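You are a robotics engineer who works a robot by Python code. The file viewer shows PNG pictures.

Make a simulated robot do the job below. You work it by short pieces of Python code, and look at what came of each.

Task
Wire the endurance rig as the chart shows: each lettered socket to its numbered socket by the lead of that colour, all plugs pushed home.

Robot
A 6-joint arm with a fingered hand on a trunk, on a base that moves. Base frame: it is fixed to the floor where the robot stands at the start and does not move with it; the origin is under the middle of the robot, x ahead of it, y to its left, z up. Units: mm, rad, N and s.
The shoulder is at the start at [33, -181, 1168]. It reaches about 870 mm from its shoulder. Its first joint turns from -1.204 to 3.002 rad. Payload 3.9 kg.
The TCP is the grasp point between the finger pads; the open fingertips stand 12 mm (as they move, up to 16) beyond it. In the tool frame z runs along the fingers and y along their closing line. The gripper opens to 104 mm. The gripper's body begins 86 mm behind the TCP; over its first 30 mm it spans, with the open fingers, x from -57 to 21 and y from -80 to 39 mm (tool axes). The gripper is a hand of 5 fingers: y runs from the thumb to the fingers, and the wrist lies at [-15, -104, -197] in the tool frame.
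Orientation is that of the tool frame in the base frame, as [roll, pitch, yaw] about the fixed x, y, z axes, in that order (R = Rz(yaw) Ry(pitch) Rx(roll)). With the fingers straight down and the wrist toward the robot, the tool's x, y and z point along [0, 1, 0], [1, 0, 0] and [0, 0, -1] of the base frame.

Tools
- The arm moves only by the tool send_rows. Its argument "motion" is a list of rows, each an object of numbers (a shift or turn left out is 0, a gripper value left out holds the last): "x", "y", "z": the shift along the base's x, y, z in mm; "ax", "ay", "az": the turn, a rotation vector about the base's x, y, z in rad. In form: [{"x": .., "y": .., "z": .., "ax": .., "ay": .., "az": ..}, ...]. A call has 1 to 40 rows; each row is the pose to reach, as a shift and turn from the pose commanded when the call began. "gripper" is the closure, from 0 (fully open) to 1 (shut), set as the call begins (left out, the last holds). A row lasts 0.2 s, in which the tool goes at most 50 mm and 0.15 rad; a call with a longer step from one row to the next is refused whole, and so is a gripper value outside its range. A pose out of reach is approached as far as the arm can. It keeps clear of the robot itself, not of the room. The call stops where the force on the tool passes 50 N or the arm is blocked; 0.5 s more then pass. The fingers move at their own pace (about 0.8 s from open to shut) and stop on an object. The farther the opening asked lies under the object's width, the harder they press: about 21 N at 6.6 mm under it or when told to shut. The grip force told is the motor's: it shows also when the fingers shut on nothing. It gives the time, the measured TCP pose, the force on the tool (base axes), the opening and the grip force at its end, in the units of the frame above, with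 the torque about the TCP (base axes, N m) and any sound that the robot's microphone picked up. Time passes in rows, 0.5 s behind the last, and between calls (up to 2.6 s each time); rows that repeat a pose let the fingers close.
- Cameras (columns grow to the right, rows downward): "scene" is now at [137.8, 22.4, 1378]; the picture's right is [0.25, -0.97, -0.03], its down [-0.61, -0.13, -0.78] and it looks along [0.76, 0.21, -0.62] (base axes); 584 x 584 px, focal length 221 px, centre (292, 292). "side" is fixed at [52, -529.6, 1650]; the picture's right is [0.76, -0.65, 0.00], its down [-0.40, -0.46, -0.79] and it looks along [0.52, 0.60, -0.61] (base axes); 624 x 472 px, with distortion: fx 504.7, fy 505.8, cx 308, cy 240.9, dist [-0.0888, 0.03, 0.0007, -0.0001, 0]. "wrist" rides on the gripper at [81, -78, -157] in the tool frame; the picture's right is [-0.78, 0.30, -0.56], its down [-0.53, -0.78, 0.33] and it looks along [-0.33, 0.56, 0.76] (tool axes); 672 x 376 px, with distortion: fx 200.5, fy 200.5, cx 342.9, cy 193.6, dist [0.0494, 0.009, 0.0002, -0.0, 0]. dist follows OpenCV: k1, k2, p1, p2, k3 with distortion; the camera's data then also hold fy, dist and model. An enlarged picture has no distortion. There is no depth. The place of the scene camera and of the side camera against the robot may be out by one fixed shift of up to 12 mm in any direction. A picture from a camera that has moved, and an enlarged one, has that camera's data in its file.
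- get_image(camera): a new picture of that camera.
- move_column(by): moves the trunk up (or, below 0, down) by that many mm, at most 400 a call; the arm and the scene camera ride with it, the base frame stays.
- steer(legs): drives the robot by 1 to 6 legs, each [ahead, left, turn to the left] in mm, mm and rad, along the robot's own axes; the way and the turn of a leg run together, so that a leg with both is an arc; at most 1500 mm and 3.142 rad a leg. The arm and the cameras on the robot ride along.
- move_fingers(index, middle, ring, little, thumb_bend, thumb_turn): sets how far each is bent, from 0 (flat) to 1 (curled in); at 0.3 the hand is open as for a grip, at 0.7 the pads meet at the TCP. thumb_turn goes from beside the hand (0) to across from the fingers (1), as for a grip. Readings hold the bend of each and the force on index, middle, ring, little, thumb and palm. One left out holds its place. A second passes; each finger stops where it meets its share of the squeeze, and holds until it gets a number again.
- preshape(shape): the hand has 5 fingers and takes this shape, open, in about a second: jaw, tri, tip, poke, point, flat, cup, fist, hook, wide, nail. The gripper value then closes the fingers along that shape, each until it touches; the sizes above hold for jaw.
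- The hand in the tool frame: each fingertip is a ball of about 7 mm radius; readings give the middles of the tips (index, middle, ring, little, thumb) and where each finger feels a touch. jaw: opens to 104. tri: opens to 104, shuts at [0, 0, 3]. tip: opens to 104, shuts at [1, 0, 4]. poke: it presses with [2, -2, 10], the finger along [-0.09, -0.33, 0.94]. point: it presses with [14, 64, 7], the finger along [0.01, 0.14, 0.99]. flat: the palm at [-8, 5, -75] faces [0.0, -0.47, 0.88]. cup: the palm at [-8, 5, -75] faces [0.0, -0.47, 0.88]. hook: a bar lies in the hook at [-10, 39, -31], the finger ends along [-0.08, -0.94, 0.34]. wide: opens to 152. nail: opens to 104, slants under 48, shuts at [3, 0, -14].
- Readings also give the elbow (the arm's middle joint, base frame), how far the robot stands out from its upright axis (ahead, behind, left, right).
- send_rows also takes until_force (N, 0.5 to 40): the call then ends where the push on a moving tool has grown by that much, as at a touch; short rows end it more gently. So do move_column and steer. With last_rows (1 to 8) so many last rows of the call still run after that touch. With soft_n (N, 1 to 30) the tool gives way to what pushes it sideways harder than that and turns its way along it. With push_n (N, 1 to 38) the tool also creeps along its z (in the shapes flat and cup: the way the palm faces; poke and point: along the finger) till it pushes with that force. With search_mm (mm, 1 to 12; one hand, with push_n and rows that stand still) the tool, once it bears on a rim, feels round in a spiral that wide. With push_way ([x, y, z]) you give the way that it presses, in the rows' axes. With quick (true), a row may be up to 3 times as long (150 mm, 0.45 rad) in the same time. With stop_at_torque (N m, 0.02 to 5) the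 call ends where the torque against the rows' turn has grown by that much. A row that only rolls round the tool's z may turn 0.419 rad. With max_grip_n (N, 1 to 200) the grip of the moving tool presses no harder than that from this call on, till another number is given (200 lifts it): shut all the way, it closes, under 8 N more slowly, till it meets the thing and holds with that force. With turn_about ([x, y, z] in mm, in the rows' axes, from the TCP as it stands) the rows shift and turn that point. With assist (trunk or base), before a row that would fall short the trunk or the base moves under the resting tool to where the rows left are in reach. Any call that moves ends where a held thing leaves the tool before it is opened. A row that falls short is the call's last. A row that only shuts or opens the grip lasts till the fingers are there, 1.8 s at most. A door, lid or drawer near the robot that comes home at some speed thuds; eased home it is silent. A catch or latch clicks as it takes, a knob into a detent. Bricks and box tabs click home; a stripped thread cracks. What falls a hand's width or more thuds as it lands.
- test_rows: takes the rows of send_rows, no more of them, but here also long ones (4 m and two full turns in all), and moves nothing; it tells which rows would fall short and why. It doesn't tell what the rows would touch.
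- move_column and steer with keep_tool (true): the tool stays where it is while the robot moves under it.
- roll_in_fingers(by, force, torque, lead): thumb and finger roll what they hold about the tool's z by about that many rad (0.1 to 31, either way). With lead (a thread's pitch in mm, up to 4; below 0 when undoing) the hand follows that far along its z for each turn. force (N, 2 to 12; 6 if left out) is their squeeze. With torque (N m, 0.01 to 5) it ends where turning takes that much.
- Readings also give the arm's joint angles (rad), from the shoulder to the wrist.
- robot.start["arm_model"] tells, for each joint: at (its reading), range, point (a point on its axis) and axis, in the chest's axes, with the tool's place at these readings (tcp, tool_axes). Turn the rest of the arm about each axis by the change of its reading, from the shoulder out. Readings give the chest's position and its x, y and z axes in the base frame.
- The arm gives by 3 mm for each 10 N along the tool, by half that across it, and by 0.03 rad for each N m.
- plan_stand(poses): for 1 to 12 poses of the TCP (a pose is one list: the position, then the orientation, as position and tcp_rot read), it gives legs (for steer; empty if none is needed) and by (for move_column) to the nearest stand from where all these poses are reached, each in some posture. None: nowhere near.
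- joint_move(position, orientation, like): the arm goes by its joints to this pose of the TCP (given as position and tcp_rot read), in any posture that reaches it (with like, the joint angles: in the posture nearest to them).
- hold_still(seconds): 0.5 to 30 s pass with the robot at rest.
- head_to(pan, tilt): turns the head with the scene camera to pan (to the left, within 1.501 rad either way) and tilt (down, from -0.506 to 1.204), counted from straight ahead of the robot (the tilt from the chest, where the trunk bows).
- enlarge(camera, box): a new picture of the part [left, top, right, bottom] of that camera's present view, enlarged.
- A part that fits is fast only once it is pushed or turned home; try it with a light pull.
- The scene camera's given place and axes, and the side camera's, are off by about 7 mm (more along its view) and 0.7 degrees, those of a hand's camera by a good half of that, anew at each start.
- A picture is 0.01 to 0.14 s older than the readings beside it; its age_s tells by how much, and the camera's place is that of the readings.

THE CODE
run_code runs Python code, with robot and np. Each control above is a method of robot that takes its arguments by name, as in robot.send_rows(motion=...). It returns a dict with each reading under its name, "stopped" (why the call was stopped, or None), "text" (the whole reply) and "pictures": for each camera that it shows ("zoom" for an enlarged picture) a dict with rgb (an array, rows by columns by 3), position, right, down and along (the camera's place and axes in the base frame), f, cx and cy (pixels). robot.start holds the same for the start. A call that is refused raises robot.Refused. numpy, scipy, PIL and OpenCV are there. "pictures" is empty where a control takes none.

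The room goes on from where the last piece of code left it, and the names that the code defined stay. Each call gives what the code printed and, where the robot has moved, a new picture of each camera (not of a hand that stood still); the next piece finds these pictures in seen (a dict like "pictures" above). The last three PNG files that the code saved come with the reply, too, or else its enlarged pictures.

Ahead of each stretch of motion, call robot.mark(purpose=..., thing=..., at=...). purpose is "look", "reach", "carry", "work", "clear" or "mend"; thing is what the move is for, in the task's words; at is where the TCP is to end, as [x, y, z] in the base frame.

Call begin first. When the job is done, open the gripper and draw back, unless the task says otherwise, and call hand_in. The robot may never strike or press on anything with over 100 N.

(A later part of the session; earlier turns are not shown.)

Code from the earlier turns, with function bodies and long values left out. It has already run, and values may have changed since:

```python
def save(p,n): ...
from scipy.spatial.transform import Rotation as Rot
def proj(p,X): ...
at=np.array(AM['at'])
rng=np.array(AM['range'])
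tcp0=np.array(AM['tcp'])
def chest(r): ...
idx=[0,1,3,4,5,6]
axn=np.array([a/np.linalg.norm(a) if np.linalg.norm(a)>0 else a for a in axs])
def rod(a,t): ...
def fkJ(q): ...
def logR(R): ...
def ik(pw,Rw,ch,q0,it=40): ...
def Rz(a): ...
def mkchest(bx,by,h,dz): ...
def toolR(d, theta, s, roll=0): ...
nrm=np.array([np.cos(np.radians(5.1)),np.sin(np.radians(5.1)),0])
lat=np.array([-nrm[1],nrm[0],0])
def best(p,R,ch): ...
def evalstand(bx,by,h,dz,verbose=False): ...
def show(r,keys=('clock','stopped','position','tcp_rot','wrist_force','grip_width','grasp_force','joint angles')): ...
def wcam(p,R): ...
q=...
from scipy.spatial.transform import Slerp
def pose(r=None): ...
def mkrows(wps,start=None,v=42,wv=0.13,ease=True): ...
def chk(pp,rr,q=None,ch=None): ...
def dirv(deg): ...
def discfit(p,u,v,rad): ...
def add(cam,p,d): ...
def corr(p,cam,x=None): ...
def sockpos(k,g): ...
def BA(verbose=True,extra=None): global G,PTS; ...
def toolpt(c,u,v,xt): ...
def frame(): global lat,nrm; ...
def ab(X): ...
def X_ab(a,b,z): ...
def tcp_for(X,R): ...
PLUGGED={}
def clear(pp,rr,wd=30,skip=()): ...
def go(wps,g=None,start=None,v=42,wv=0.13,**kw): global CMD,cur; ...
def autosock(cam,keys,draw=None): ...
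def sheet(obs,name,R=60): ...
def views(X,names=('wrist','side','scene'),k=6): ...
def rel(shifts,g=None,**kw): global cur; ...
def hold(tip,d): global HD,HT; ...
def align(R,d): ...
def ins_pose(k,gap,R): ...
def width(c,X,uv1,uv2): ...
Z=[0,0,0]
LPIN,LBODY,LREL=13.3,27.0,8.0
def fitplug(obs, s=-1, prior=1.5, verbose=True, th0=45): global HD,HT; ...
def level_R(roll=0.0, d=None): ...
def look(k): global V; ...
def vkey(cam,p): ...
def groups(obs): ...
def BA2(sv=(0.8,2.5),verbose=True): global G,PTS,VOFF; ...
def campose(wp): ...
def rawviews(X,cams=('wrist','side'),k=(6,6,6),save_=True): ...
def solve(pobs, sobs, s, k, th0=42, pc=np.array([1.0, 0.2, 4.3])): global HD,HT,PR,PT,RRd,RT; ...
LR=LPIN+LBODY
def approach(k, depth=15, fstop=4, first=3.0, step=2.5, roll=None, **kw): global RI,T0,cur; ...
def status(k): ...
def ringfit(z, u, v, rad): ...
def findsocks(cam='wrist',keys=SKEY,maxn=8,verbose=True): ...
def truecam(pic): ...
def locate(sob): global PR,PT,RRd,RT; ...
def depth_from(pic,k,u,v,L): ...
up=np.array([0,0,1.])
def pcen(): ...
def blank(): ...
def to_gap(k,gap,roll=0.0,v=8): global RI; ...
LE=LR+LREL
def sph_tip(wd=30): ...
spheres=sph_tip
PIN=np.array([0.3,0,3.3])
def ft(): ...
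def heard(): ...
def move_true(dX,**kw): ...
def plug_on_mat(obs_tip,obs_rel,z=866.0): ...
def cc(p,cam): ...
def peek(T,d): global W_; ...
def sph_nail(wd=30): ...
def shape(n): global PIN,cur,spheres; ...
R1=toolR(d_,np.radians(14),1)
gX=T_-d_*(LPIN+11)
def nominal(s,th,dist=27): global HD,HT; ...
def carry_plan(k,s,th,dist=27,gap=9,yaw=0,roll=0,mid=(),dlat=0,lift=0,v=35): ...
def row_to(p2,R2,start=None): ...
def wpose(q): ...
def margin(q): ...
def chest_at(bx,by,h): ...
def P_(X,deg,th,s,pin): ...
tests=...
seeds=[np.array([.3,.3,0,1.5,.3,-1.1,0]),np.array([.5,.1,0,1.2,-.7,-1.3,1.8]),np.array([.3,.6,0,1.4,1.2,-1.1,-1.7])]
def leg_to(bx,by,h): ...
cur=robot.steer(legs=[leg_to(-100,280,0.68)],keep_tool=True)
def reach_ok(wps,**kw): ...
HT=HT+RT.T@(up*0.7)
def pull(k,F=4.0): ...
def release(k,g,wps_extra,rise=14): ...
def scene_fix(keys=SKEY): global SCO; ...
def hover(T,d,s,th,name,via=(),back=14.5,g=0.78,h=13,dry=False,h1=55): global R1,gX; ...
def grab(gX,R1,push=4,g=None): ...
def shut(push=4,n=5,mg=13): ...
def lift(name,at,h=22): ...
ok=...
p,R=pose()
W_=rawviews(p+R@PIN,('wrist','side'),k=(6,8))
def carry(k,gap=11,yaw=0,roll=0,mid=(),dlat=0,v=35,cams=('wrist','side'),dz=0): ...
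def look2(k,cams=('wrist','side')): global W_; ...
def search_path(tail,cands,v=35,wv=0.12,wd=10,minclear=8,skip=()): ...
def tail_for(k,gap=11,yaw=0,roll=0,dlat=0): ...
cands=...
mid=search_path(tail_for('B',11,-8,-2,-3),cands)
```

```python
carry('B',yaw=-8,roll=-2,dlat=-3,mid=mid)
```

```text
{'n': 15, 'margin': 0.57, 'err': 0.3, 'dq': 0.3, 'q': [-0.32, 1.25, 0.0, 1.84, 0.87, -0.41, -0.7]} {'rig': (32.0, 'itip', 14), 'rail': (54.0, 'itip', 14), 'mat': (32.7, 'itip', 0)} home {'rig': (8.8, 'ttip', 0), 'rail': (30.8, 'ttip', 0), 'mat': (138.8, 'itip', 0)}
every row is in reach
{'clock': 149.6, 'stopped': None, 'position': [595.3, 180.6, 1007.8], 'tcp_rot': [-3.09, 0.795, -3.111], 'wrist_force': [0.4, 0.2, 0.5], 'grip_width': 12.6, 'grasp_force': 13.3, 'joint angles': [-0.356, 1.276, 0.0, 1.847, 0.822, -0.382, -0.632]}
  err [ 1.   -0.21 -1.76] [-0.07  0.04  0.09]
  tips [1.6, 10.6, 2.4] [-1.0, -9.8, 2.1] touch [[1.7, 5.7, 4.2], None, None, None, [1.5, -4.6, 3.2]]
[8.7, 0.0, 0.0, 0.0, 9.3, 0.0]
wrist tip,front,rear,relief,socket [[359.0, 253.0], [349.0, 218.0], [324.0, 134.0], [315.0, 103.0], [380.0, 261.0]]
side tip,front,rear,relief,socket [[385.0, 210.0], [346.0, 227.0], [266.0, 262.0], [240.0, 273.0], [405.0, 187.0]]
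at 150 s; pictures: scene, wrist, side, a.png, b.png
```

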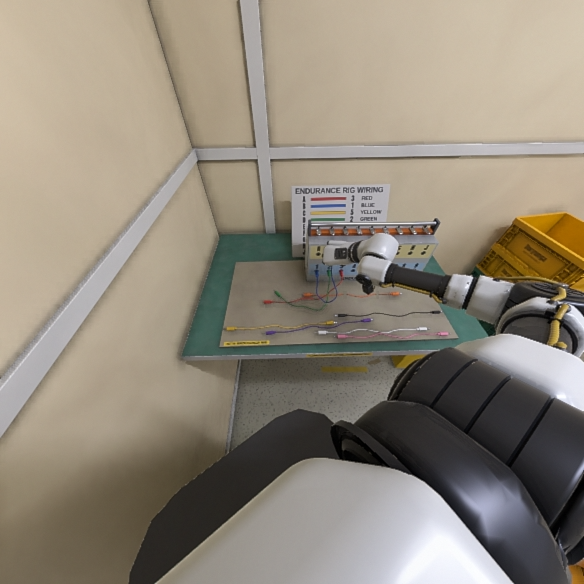

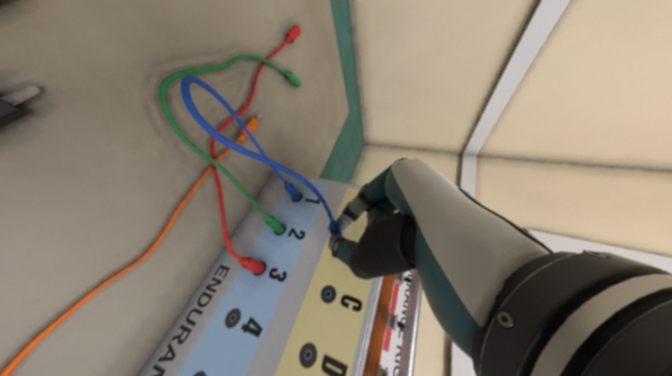

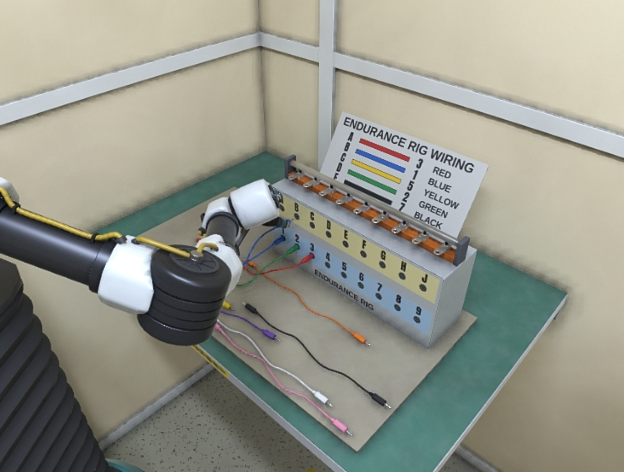

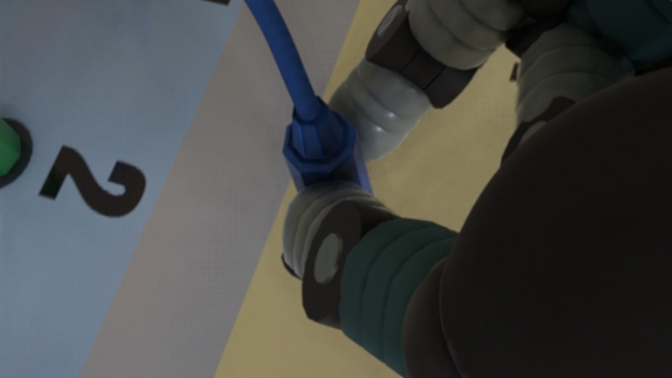

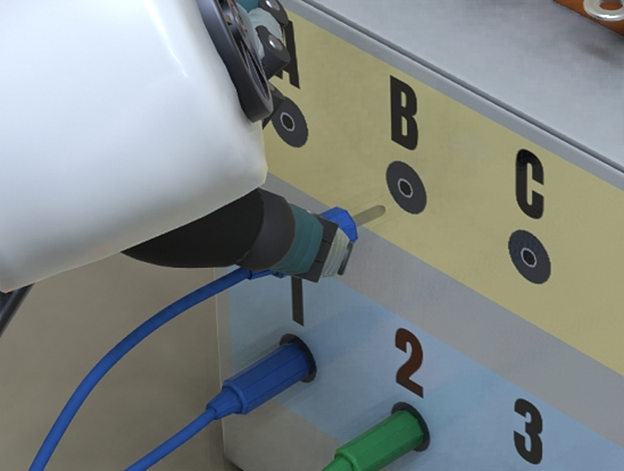

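```python
import inspect
e=solve([('wrist',W_['wrist'],LE,309,109),('wrist',W_['wrist'],LR,320,143),('side',W_['side'],0,385,208),('side',W_['side'],LE,251,272)],findsocks(),-1,'B',46,pc=pcen())
```

```text
C [-1.  1.]; D [-1.16  1.32]; 4 [-1.61  0.96]; 
HT [-17.84   1.26  28.12] theta 47.2 skew 1.2 pinch from tip 31.2 dpose [ 1.7   1.07 -0.05 -1.    0.23  1.9   0.    0.  ]
res [ 0.3  1.9 -0.4 -0.7  0.5 -0.5 -1.7 -0.2] [ 0.7 -0.7  0.4  0.1 -0.4 -0.2] [-1.9 -0.1 -1.7]
tip - socket (a,b,z) [ 7.04  0.46 -3.52] yaw -4.0 pitch -1.7
at 150 s; pictures: 699_zoom.png, 700_zoom.png, 701_zoom.png
```

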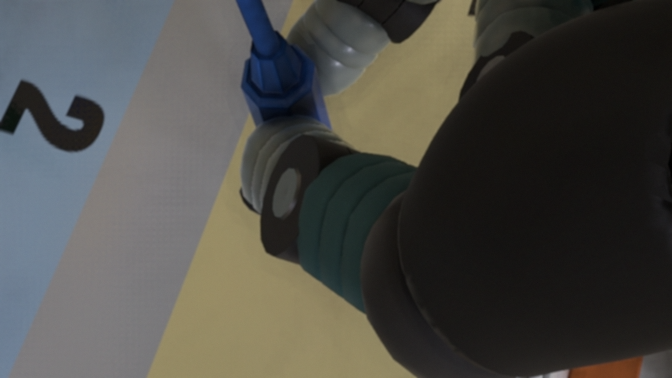

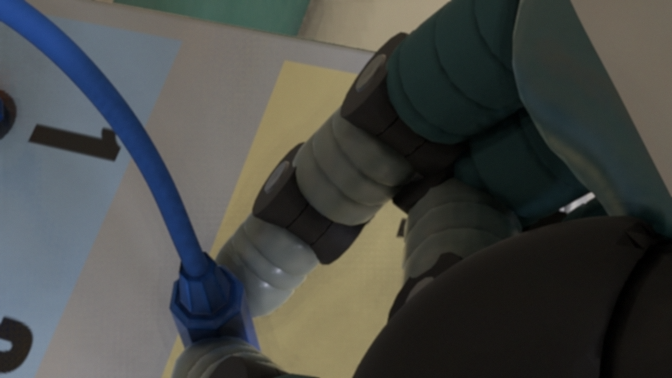

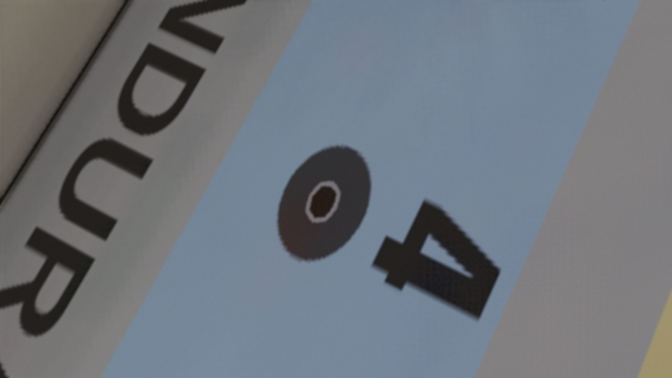

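```python
def overlay(pic,cam,pts,name,scale=1):
    from PIL import Image,ImageDraw
    im=Image.fromarray(np.asarray(pic['rgb']).astype('uint8'));dr=ImageDraw.Draw(im)
    uv=proj(cc(pic,cam),pts)
    for u,v in uv: dr.ellipse([u-3,v-3,u+3,v+3],outline=(255,255,0))
    im.save(name);return uv
pts=[PT+RT@(HT-L*HD) for L in (0,LPIN,LR,LE)]+[sockpos('B',G)]
print(overlay(W_['side'],'side',pts,'a.png').round())
print(overlay(W_['wrist'],'wrist',pts,'b.png').round())
save(robot.get_image(camera='scene')['pictures']['scene'],'c.png')
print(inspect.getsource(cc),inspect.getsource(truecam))
print(cur['text'])
```

```text
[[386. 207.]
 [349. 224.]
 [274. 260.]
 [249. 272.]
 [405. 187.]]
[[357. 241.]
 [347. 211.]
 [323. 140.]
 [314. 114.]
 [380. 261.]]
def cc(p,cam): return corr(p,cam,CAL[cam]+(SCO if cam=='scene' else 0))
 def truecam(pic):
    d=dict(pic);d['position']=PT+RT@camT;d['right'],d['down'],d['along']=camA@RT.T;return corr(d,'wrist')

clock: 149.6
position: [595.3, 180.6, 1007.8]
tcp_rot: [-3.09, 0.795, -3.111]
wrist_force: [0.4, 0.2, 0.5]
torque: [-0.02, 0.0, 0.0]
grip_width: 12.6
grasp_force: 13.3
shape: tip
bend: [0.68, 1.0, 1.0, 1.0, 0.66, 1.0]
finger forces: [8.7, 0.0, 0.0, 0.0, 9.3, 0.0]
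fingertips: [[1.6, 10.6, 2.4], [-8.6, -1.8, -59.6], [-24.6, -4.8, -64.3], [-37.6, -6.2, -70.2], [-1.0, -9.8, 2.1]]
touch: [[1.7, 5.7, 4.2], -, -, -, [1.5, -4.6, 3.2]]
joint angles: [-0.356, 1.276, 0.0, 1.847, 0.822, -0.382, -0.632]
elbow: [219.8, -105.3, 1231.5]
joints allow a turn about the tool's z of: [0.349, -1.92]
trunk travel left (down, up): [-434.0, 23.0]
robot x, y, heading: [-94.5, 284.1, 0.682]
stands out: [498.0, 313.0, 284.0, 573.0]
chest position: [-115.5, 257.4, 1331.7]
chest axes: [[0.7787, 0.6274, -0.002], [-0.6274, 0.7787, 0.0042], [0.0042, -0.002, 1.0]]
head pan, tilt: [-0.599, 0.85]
at 150 s; pictures: a.png, b.png, c.png
```

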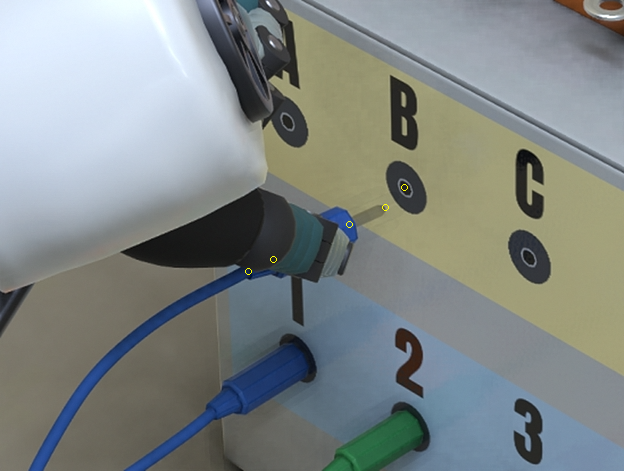

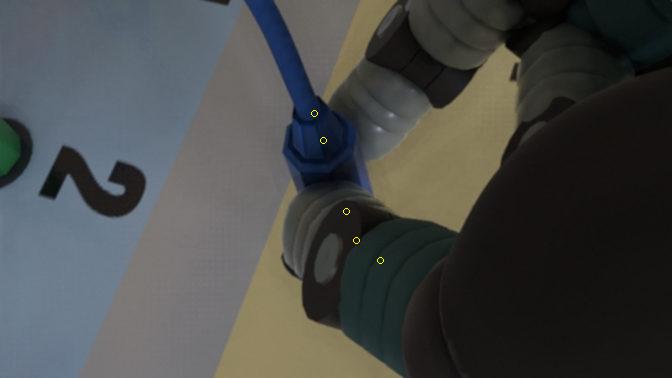

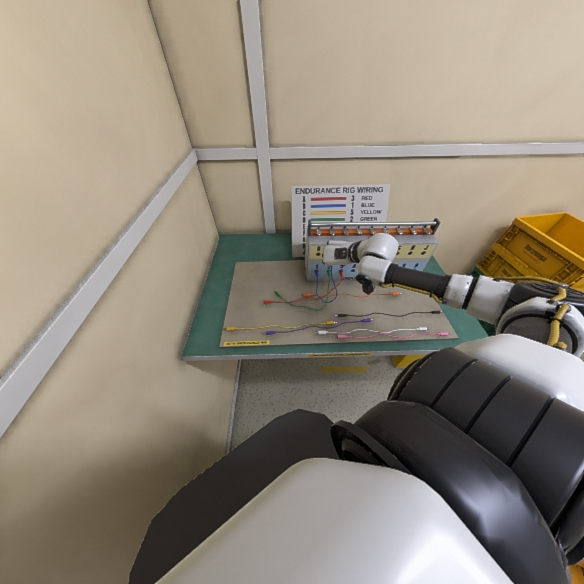

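```python
robot.mark(purpose='work',thing='blue plug into socket B',at=ins_pose('B',-13.3,align(RT,nrm)).tolist())
approach('B',depth=12,fstop=4,first=2.5,step=2.0)
look2('B')
```

```text
{'clock': 152.1, 'stopped': "stopped in row 10: the force on the tool changed by as much as was asked; the commanded pose now lies on the row's line, as far along as the tool got", 'wrist_force': [0.6, 0.7, -0.8], 'torque': [0.01, 0.0, 0.02], 'grasp_force': 13.4, 'finger forces': [8.8, 0.0, 0.1, 0.0, 8.8, 0.0]}
tip - socket [-8.79  0.94  0.42] force (in,lat,z) [ 0.66  0.65 -0.8 ] touch [[1.7, 5.6, 4.1], None, None, None, [2.0, -4.7, 2.8]] []
wrist tip,front,rear,relief,socket [[354.0, 249.0], [343.0, 219.0], [319.0, 147.0], [310.0, 120.0], [346.0, 233.0]]
side tip,front,rear,relief,socket [[374.0, 208.0], [340.0, 227.0], [270.0, 267.0], [247.0, 280.0], [357.0, 219.0]]
at 152 s; pictures: scene, wrist, side, a.png, b.png
```

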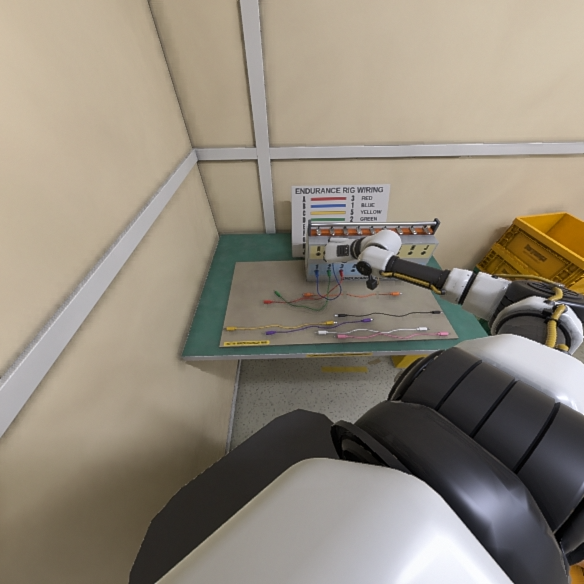

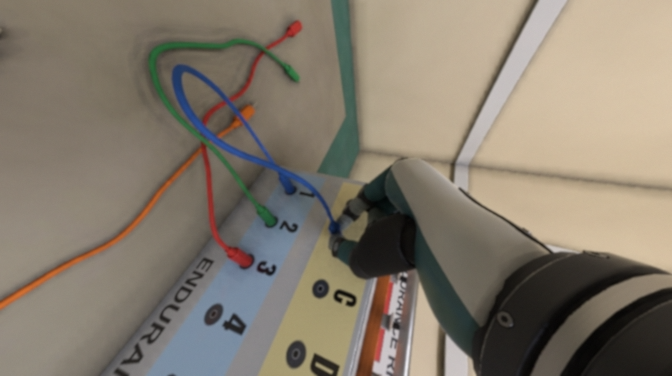

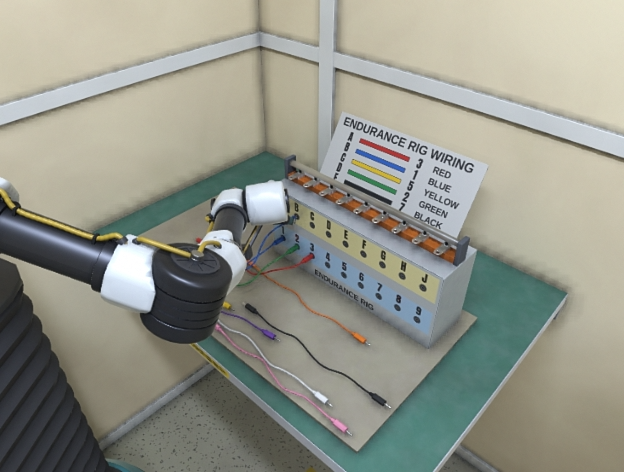

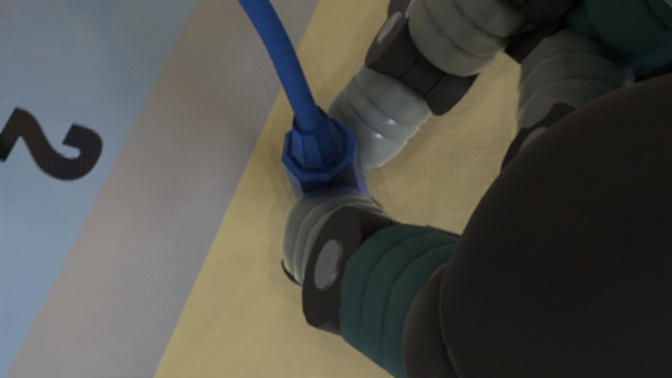

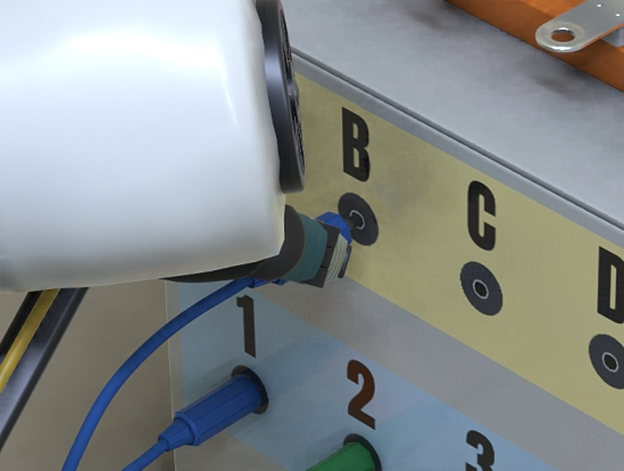

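```python
rel([nrm*2.0*i for i in range(1,9)],until_force=24,g=1.0,max_grip_n=200);print(heard());status('B');look2('B')
```

```text
{'clock': 154.0, 'stopped': None, 'position': [620.6, 181.6, 1012.0], 'wrist_force': [-11.8, -0.8, 2.0], 'torque': [-0.03, 0.07, 0.05], 'grip_width': 10.5, 'grasp_force': 20.5, 'finger forces': [17.0, 0.1, 0.0, 0.0, 17.6, 0.1]}
['heard: snap']
tip - socket [-20.63   0.35   1.74] force (in,lat,z) [-11.83   0.2    2.  ] touch [[2.0, 6.2, 3.9], None, None, None, [4.7, -3.9, 3.0]] ['heard: snap']
wrist tip,front,rear,relief,socket [[354.0, 249.0], [343.0, 219.0], [319.0, 147.0], [310.0, 120.0], [330.0, 199.0]]
side tip,front,rear,relief,socket [[374.0, 211.0], [340.0, 230.0], [271.0, 270.0], [248.0, 283.0], [325.0, 243.0]]
at 154 s; pictures: scene, wrist, side, a.png, b.png
```

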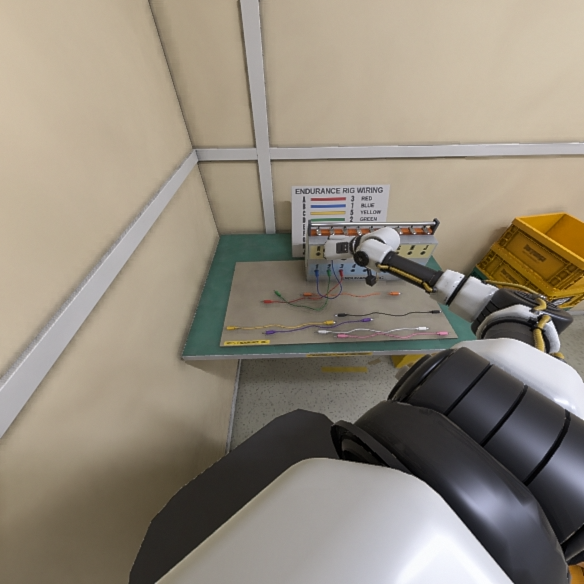

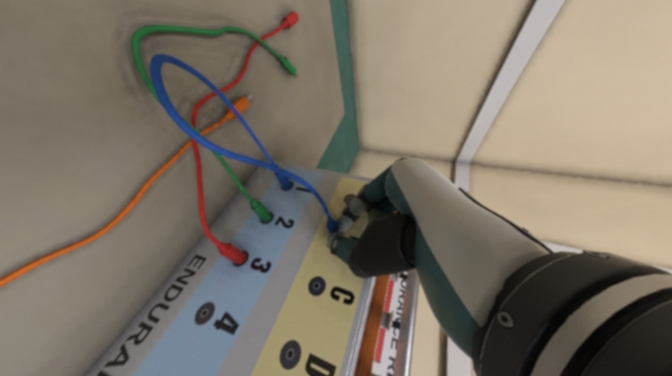

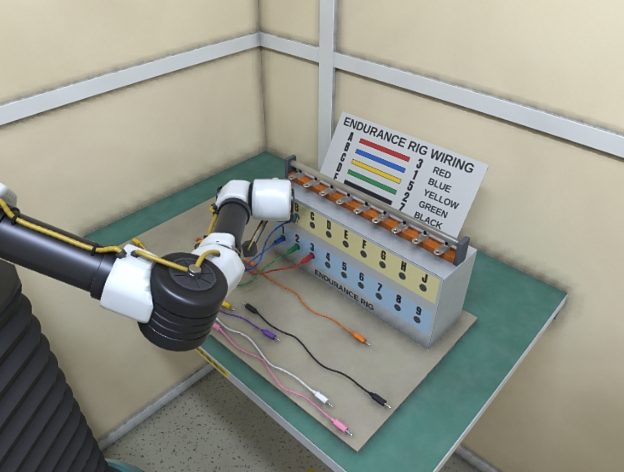

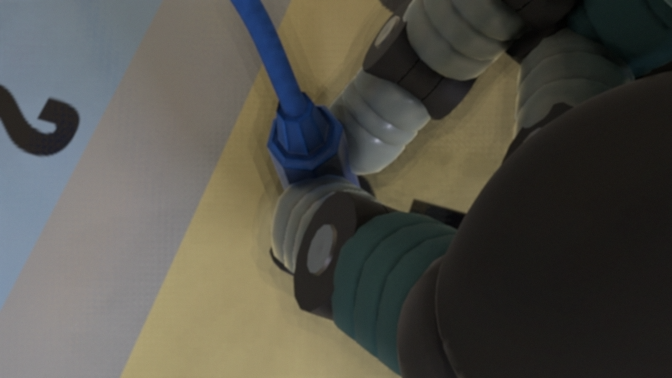

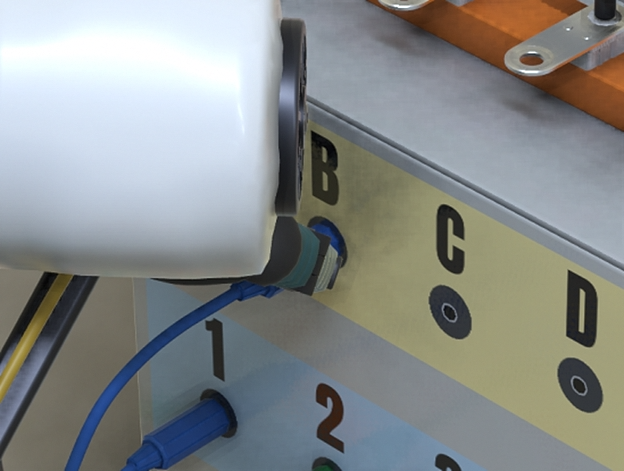

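```python
pull('B');PLUGGED['B']='blue'
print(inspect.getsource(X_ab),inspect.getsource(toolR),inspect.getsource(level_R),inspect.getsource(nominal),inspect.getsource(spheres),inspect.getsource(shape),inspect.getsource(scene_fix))
V=rawviews(X_ab(75,-310,866),('side','scene'),k=(8,10))
for c in V: print(c,proj(cc(V[c],c),[X_ab(75,-333,866)]).round())
```

```text
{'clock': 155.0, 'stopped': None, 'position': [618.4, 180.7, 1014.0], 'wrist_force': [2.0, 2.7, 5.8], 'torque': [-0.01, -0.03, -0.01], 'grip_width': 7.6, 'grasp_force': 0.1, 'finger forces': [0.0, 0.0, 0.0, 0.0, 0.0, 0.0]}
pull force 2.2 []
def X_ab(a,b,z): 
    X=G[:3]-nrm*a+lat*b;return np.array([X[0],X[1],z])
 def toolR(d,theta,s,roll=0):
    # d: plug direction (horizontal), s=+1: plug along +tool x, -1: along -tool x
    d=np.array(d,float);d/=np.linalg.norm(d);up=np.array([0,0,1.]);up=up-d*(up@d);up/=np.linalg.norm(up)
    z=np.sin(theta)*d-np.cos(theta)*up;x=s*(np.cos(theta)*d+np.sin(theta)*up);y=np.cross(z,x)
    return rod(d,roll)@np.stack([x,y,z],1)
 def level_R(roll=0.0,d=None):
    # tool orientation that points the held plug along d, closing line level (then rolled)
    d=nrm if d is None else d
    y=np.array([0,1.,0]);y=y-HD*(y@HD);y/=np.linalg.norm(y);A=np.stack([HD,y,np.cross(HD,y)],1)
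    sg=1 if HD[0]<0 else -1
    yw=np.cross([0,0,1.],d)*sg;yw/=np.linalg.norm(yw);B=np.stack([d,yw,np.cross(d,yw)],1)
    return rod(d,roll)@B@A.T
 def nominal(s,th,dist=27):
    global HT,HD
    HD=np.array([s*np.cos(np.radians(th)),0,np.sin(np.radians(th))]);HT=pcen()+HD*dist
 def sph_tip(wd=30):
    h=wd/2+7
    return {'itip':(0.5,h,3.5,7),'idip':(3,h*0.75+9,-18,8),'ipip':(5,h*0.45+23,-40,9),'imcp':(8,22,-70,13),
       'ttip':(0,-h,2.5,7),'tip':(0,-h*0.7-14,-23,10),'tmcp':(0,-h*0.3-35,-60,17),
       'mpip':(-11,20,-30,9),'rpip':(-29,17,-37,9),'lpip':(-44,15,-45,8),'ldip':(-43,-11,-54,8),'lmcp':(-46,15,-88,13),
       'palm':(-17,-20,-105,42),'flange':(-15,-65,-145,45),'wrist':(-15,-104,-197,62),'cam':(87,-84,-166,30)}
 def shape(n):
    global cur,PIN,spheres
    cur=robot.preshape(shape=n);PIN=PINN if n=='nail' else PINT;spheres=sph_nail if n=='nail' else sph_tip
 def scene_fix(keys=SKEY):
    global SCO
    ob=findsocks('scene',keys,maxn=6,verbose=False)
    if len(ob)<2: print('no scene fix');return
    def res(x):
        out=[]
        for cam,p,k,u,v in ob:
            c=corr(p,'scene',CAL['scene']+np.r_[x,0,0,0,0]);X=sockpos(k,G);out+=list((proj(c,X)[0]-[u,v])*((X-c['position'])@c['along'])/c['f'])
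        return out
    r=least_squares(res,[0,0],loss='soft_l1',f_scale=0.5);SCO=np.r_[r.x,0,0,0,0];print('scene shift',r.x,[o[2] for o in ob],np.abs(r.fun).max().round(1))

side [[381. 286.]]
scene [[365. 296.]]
at 155 s; pictures: scene, wrist, side, a.png, b.png
```

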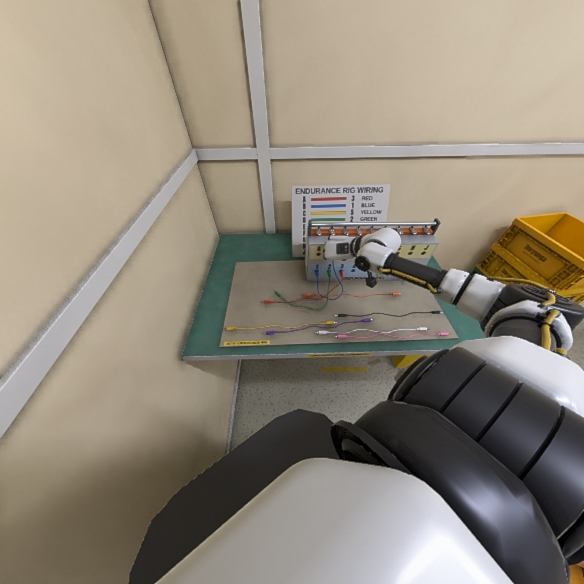

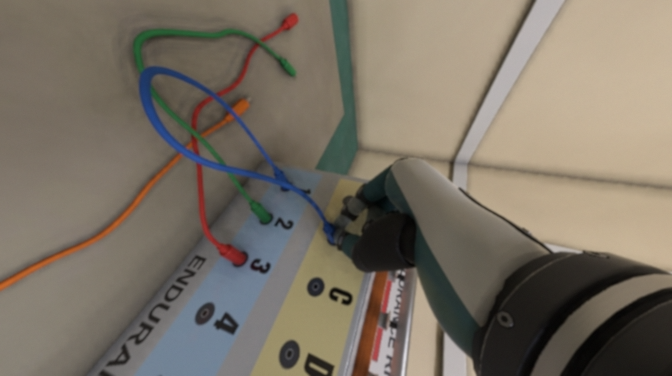

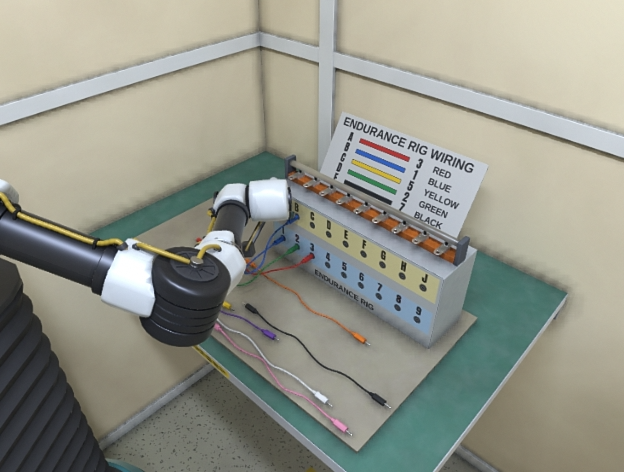

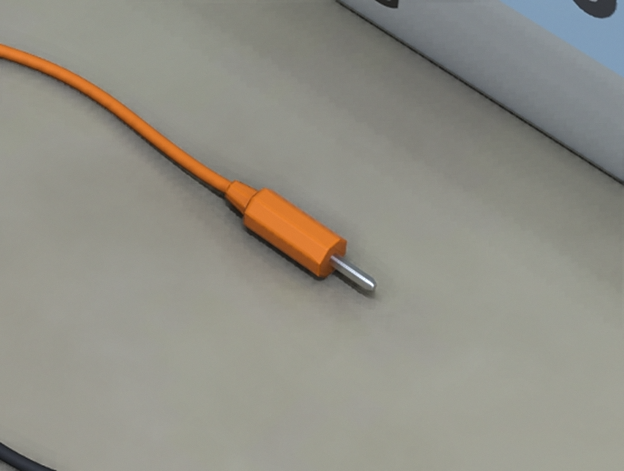

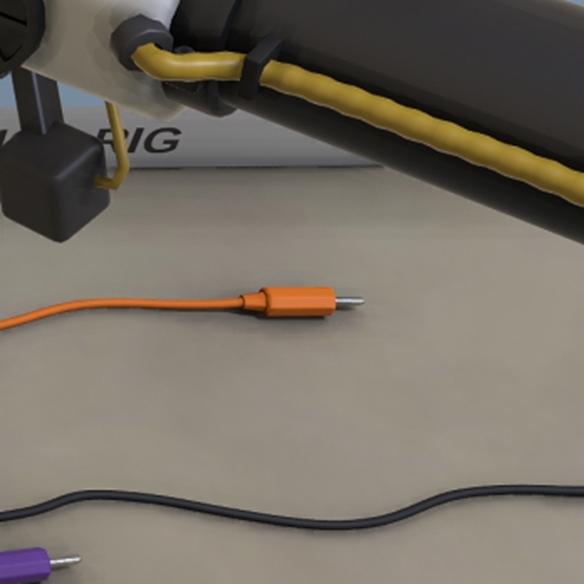

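```python
Vo=V
V=rawviews(sockpos('B',G)-nrm*20,('side','wrist'),k=(10,6))
for c in V: print(c,proj(cc(V[c],c),[sockpos('B',G)-nrm*a for a in (0,27,35.7)]).round())
print(cur['text'])
To,do=plug_on_mat([(cc(Vo['side'],'side'),375,288)],[(cc(Vo['side'],'side'),228,187)])
To2,do2=plug_on_mat([(cc(Vo['scene'],'scene'),364,301)],[(cc(Vo['scene'],'scene'),241,302)])
```

```text
side [[388. 205.]
 [300. 255.]
 [272. 271.]]
wrist [[357. 243.]
 [331. 171.]
 [322. 145.]]
clock: 155.0
position: [618.4, 180.7, 1014.0]
tcp_rot: [-3.098, 0.831, -3.05]
wrist_force: [2.0, 2.7, 5.8]
torque: [-0.01, -0.03, -0.01]
grip_width: 7.6
grasp_force: 0.1
shape: tip
bend: [0.71, 1.0, 1.0, 1.0, 0.7, 1.0]
finger forces: [0.0, 0.0, 0.0, 0.0, 0.0, 0.0]
fingertips: [[2.8, 6.1, 1.6], [-7.9, -2.1, -57.7], [-24.6, -4.8, -64.3], [-37.6, -6.2, -70.2], [-2.4, -1.7, 0.1]]
joint angles: [-0.22, 1.227, 0.0, 1.772, 1.133, -0.44, -1.03]
elbow: [224.7, -93.4, 1217.2]
joints allow a turn about the tool's z of: [0.349, -1.92]
trunk travel left (down, up): [-434.0, 23.0]
robot x, y, heading: [-97.4, 279.3, 0.678]
stands out: [513.0, 313.0, 284.0, 571.0]
chest position: [-116.1, 257.9, 1331.1]
chest axes: [[0.7785, 0.6276, -0.0021], [-0.6276, 0.7785, 0.0035], [0.0039, -0.0014, 1.0]]
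head pan, tilt: [-0.599, 0.85]
tip [  76.58 -332.31  866.  ] dir -85.2 len 48.9
tip [  77.47 -331.67  866.  ] dir -85.4 len 47.7
at 155 s; pictures: a.png, b.png
```

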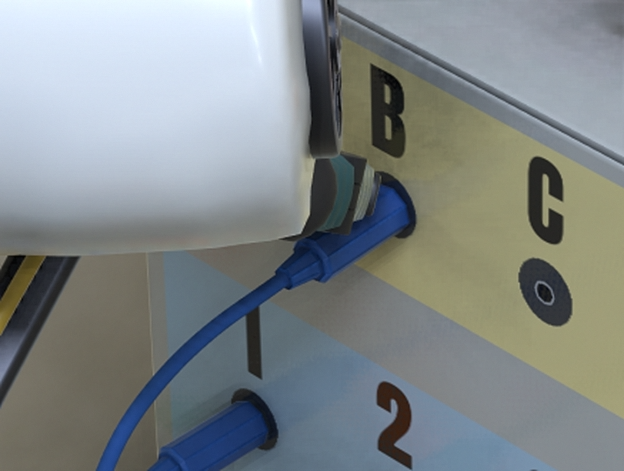

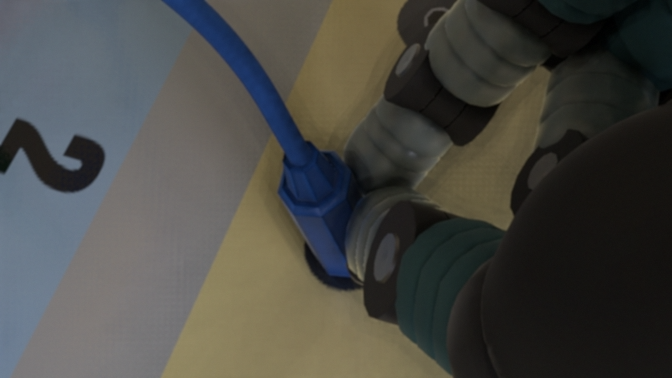

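```python
def hover2(T,d,s,th,name,pre=(),via=(),back=15,g=0.78,h=13,dry=False,h1=55,skip=()):
    # pre: raw (p,R) waypoints first; via: (pinch point, fraction of the turn)
    global gX,R1
    R1=toolR(d,np.radians(th),s);gX=T-d*(LPIN+back);gX[2]=867.5
    p,R=pose();SL=Slerp([0,1],Rot.from_matrix([R,R1]))
    wps=list(pre)+[(np.array(X)-SL(f).as_matrix()@PIN,SL(f).as_matrix()) for X,f in via]+[(tcp_for(gX+up*h1-d*6,R1),R1),(tcp_for(gX+up*h,R1),R1)]
    rows,pp,rr=mkrows(wps);ck=chk(pp,rr);print(ck,clear(pp[1:],rr[1:],25,skip=skip),clear([tcp_for(gX,R1)],[R1],25))
    if not reach_ok(wps) or dry: print('not moved');return False
    robot.mark(purpose='reach',thing=name,at=tcp_for(gX,R1).tolist())
    go(wps,g=g);peek(T,d);return True
p,R=pose();To=(To+To2)/2
hover2(To,do,-1,47,'orange lead, right plug',pre=[(p+up*18-nrm*6,R)],via=[(X_ab(70,-110,1040),0.25),(X_ab(95,-230,985),0.75)],dry=True,skip=('B',))
```

```text
Traceback (most recent call last):
  File "code114", line 7, in hover2
    rows,pp,rr=mkrows(wps);ck=chk(pp,rr);print(ck,clear(pp[1:],rr[1:],25,skip=skip),clear([tcp_for(gX,R1)],[R1],25))
                              ~~~^^^^^^^
  File "code15", line 29, in chk
    q2,e=ik(p,R,ch,q);dq=max(dq,np.abs(q2-q).max());q=q2;m=min(m,margin(q));em=max(em,e)
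         ~~^^^^^^^^^^
  File "code9", line 17, in ik
    p,R,J,P=fkJ(q);e=np.r_[pt-p,200*logR(Rt@R.T)]
            ~~~^^^
  File "code9", line 8, in fkJ
    P.append(R@pts[i]+t);A.append(R@axn[i])
               ~~~^^^
IndexError: list index out of range
at 155 s; pictures: none, as the robot has not moved
```

```python
print(robot.start['arm_model']); print(axn)
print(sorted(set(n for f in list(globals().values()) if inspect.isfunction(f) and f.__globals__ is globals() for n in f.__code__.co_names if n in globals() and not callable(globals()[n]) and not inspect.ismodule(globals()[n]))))
```

```text
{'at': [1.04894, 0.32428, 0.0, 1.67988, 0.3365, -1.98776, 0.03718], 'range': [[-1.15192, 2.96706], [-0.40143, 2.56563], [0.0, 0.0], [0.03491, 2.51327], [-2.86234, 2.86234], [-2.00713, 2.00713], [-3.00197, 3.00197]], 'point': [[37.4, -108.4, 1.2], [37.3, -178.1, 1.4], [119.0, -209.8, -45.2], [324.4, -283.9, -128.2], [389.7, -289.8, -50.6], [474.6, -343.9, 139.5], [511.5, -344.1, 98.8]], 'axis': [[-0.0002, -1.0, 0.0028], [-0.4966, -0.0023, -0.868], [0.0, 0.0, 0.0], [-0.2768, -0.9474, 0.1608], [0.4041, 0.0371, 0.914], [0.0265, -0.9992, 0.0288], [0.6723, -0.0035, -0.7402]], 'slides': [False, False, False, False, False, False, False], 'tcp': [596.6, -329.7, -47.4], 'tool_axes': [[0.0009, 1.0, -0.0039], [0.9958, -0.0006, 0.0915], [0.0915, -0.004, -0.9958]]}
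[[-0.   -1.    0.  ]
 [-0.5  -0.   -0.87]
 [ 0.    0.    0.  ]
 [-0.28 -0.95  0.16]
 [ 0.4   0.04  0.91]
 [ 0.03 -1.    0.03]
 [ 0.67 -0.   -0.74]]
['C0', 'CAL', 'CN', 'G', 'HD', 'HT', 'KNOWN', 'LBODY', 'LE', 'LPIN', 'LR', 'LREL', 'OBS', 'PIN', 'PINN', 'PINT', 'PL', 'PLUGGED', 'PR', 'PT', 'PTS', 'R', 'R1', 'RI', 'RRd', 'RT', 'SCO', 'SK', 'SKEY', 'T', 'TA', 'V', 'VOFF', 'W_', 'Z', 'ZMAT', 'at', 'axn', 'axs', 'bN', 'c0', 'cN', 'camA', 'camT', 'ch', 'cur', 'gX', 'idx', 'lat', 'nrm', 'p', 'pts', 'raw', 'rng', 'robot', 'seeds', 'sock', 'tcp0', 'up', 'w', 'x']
at 155 s; pictures: none, as the robot has not moved
```

```python
pts=np.array(robot.start['arm_model']['point'])
print(at,idx,tcp0)
p,R=pose()
hover2(To,do,-1,47,'orange lead, right plug',pre=[(p+up*18-nrm*6,R)],via=[(X_ab(70,-110,1040),0.25),(X_ab(95,-230,985),0.75)],dry=True,skip=('B',))
```

```text
[ 1.05  0.32  0.    1.68  0.34 -1.99  0.04] [0, 1, 3, 4, 5, 6] [ 596.6 -329.7  -47.4]
{'n': 15, 'margin': 0.0, 'err': 191.4, 'dq': 2.33, 'q': [-0.13, 1.07, 0.0, 1.32, -2.86, 1.01, 3.0]} {'rig': (29.7, 'itip', 0), 'rail': (51.7, 'itip', 0), 'mat': (12.7, 'itip', 13)} {'rig': (36.2, 'ipip', 0), 'rail': (78.5, 'lmcp', 0), 'mat': (-0.3, 'itip', 0)}
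would fall short: row 2, 3, 4, 5, 6, 7, 8, 9, 10, 11, 12, 13, 14, 15 (row 2: the arm can't take that pose from this posture; short by 20.0 mm and 0.122 rad; another posture of the arm reaches the last
not moved
at 155 s; pictures: scene, wrist, side
```

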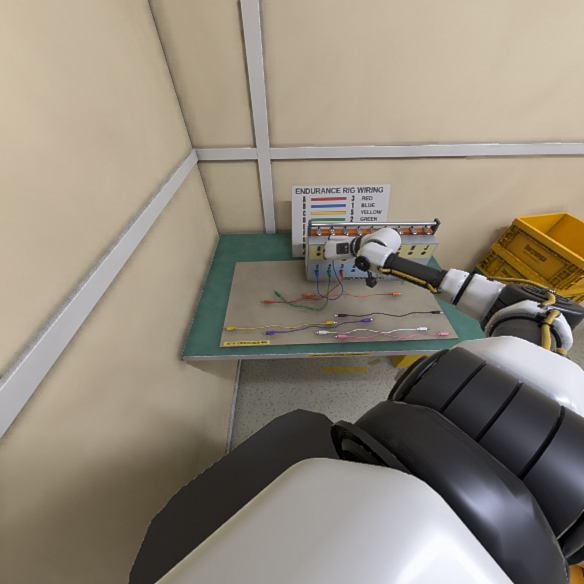

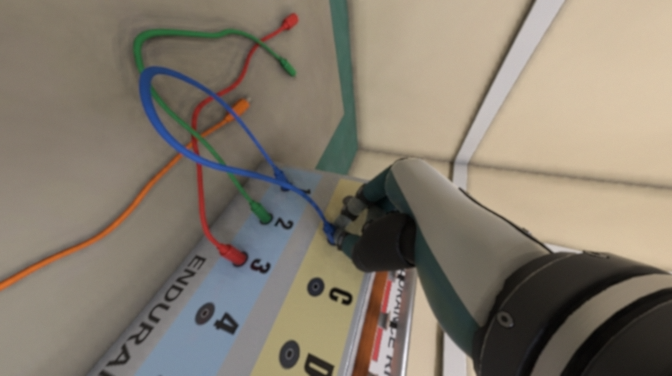

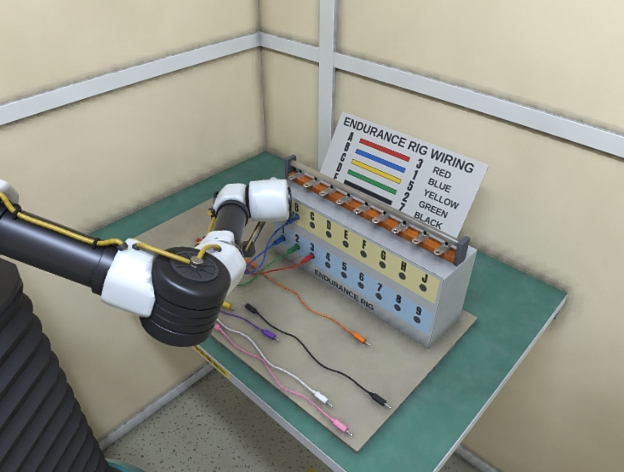

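```python
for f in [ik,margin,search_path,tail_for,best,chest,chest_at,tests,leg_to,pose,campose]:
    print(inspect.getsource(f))
q=np.array(cur['joint angles']);print(np.linalg.det(fkJ(q)[2])/1e12,np.linalg.svd(fkJ(q)[2])[1])
q0=np.array([-0.356, 1.276, 0.0, 1.847, 0.822, -0.382, -0.632]);print(np.linalg.det(fkJ(q0)[2])/1e12,np.linalg.svd(fkJ(q0)[2])[1])
print(rng)
```

```text
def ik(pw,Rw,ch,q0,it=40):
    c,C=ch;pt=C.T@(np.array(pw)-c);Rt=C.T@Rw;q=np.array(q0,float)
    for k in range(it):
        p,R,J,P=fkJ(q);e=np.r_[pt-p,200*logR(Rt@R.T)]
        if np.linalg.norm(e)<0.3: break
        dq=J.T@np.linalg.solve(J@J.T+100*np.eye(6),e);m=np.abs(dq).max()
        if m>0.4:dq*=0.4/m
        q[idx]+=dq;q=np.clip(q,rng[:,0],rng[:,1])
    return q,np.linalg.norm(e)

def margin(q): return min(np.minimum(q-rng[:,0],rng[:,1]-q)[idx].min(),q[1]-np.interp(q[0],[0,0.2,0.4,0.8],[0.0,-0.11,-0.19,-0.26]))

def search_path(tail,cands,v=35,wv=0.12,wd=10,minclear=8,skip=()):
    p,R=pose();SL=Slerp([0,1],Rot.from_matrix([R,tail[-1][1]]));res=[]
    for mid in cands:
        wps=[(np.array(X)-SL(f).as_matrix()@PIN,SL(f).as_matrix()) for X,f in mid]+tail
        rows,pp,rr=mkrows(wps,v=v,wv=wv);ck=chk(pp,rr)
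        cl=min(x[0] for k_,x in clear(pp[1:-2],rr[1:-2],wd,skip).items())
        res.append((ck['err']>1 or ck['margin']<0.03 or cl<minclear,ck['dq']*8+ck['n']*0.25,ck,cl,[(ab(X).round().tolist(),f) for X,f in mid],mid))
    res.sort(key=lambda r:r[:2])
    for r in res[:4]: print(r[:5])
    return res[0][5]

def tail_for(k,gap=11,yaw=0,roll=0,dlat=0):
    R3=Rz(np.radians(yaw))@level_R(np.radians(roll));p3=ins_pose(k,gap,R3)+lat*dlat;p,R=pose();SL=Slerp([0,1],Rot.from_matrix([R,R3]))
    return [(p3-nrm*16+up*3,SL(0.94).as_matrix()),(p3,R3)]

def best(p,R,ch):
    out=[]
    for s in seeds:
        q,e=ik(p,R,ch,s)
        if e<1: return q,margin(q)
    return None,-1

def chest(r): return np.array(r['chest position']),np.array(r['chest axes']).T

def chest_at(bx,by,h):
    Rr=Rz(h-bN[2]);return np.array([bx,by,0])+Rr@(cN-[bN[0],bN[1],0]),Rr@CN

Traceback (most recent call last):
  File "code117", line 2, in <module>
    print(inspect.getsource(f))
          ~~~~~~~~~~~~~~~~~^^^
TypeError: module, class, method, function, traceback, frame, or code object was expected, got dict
at 155 s; pictures: none, as the robot has not moved
```

```python
def dt(q): return round(np.linalg.det(fkJ(np.array(q))[2])/1e12,2)
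q=np.array(cur['joint angles']);print(dt(q),np.linalg.svd(fkJ(q)[2])[1])
q0=np.array([-0.356, 1.276, 0.0, 1.847, 0.822, -0.382, -0.632]);print(dt(q0),np.linalg.svd(fkJ(q0)[2])[1])
p,R=pose();ch_=chest(cur)
qq,e=ik(p,R,ch_,q);print(qq,e,dt(qq))
for nm,d_ in dict(up=up*15,out=-nrm*15,left=lat*15,right=-lat*15,down=-up*15).items():
    q2,e=ik(p+d_,R,ch_,qq);print(nm,q2.round(2),round(e,1),dt(q2))
for nm,ax in dict(yaw=up,roll=nrm,pitch=lat).items():
    for sg in (1,-1):
        q2,e=ik(p,rod(ax,sg*0.1)@R,ch_,qq);print(nm,sg,q2.round(2),round(e,1),dt(q2))
for sd in seeds:
    q2,e=ik(tcp_for(gX,R1),R1,ch_,sd);print(q2.round(2),round(e,1),dt(q2))
```

```text
-34.07 [777.67 582.9  307.86 153.66  45.18  35.17]
-21.9 [761.8  572.87 305.16 140.55  51.46  22.74]
[-0.19  1.2   0.    1.75  1.16 -0.47 -1.08] 0.001929205159782797 -40.35
up [-0.22  1.27  0.    1.77  1.16 -0.43 -1.01] 0.1 -28.33
out [-0.33  1.3   0.    1.81  1.05 -0.33 -0.88] 0.1 -20.25
left [-0.12  1.12  0.    1.76  1.09 -0.56 -1.08] 0.0 -56.3
right [-0.27  1.29  0.    1.74  1.24 -0.37 -1.08] 0.1 -24.34
down [-0.16  1.13  0.    1.72  1.16 -0.5  -1.14] 0.0 -51.28
yaw 1 [-0.17  1.25  0.    1.71  1.47 -0.48 -1.38] 0.0 -37.99
yaw -1 [-0.17  1.13  0.    1.78  0.9  -0.52 -0.85] 0.2 -49.63
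roll 1 [-0.24  1.26  0.    1.73  1.35 -0.34 -1.16] 0.3 -26.37
roll -1 [-0.12  1.13  0.    1.77  1.02 -0.62 -1.07] 0.1 -56.61
pitch 1 [-0.09  1.18  0.    1.71  1.28 -0.63 -1.15] 0.2 -56.18
pitch -1 [-0.26  1.18  0.    1.77  0.98 -0.34 -0.99] 0.1 -33.34
[-0.07  0.74  0.    1.2  -0.3  -1.    0.57] 0.0 -174.36
[-0.07  0.74  0.    1.19 -0.3  -1.    0.57] 0.0 -174.36
[-0.07  0.74  0.    1.19 -0.3  -1.    0.57] 0.0 -174.35
at 155 s; pictures: none, as the robot has not moved
```

```python
def fkw(q,ch):
    p_,R_,_,_=fkJ(q);return ch[0]+ch[1]@p_,ch[1]@R_
def jwps(wps,nsub=4,seed=None,start=None,ch=None,cart=()):
    # joint-space interpolation between the given poses -> dense Cartesian waypoints; segments listed in cart stay Cartesian
    ch=ch or chest(cur);p_,R_=start or pose();q=np.array(cur['joint angles'] if seed is None else seed);q,_=ik(p_,R_,ch,q);out=[]
    for i,(pw,Rw) in enumerate(wps):
        best_=None
        for sd in [q]+list(seeds):
            q2,e=ik(pw,Rw,ch,sd)
            if e<1 and dt(q2)*dt(q)>0:
                c_=np.abs(q2-q).sum()
                if best_ is None or c_<best_[0]: best_=(c_,q2)
        if best_ is None: print('no ik for wp',i);return list(wps)
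        q2=best_[1]
        if i not in cart:
            for j in range(1,nsub): out.append(fkw(q+(q2-q)*j/nsub,ch))
        out.append((np.array(pw),Rw));q=q2
    return out
def trace(wps,**kw):
    rows,pp,rr=mkrows(wps,**kw);q=np.array(cur['joint angles']);ch=chest(cur)
    for p_,R_ in zip(pp,rr):
        q,e=ik(p_,R_,ch,q);print(ab(p_+R_@PIN).round(),q.round(2),dt(q),round(e,1))
p,R=pose();R1=toolR(do,np.radians(47),-1);gX=To-do*(LPIN+15);gX[2]=867.5
Ra=rod(up,-0.08)@rod(nrm,-0.05)@R
W=jwps([(p+up*16-nrm*3+R@PIN-Ra@PIN,Ra),(tcp_for(gX+up*75-do*20,R1),R1)],cart=(0,))+[(tcp_for(gX+up*13,R1),R1)]
trace(W);rows,pp,rr=mkrows(W);print(clear(pp,rr,25,skip=('B',)));reach_ok(W)
```

```text
[  19.  -49. 1026.] [-0.2   1.21  0.    1.81  0.95 -0.51 -0.84] -36.63 0.2
[  19.  -60. 1022.] [-0.16  1.14  0.    1.81  0.78 -0.64 -0.7 ] -50.36 0.2
[  18.  -89. 1006.] [-0.18  1.13  0.    1.77  0.7  -0.68 -0.57] -54.16 0.1
[  19. -118.  991.] [-0.18  1.12  0.    1.73  0.63 -0.72 -0.46] -59.4 0.1
[  22. -141.  981.] [-0.19  1.09  0.    1.7   0.52 -0.77 -0.32] -65.36 0.1
[  26. -163.  972.] [-0.19  1.07  0.    1.67  0.44 -0.83 -0.21] -73.2 0.0
[  31. -184.  965.] [-0.18  1.04  0.    1.64  0.36 -0.89 -0.11] -82.62 0.0
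[  37. -204.  958.] [-0.18  1.01  0.    1.62  0.27 -0.94  0.02] -90.26 0.0
[  44. -223.  953.] [-0.18  0.99  0.    1.59  0.18 -1.    0.13] -99.29 0.0
[  52. -240.  949.] [-0.17  0.96  0.    1.56  0.11 -1.06  0.23] -109.39 0.0
[  62. -256.  947.] [-0.19  0.95  0.    1.55  0.02 -1.12  0.36] -115.53 0.0
[  72. -271.  946.] [-0.19  0.93  0.    1.53 -0.06 -1.18  0.47] -124.95 0.0
[  77. -285.  942.] [-0.16  0.89  0.    1.48 -0.13 -1.22  0.55] -141.07 0.0
[  78. -298.  905.] [-0.13  0.82  0.    1.35 -0.2  -1.11  0.56] -161.12 0.0
[  77. -304.  881.] [-0.1   0.77  0.    1.25 -0.26 -1.03  0.57] -170.43 0.0
{'rig': (0.1, 'lpip', 4), 'rail': (22.1, 'lpip', 4), 'mat': (12.7, 'itip', 14)}
every row is in reach
at 155 s; pictures: scene, wrist, side
```

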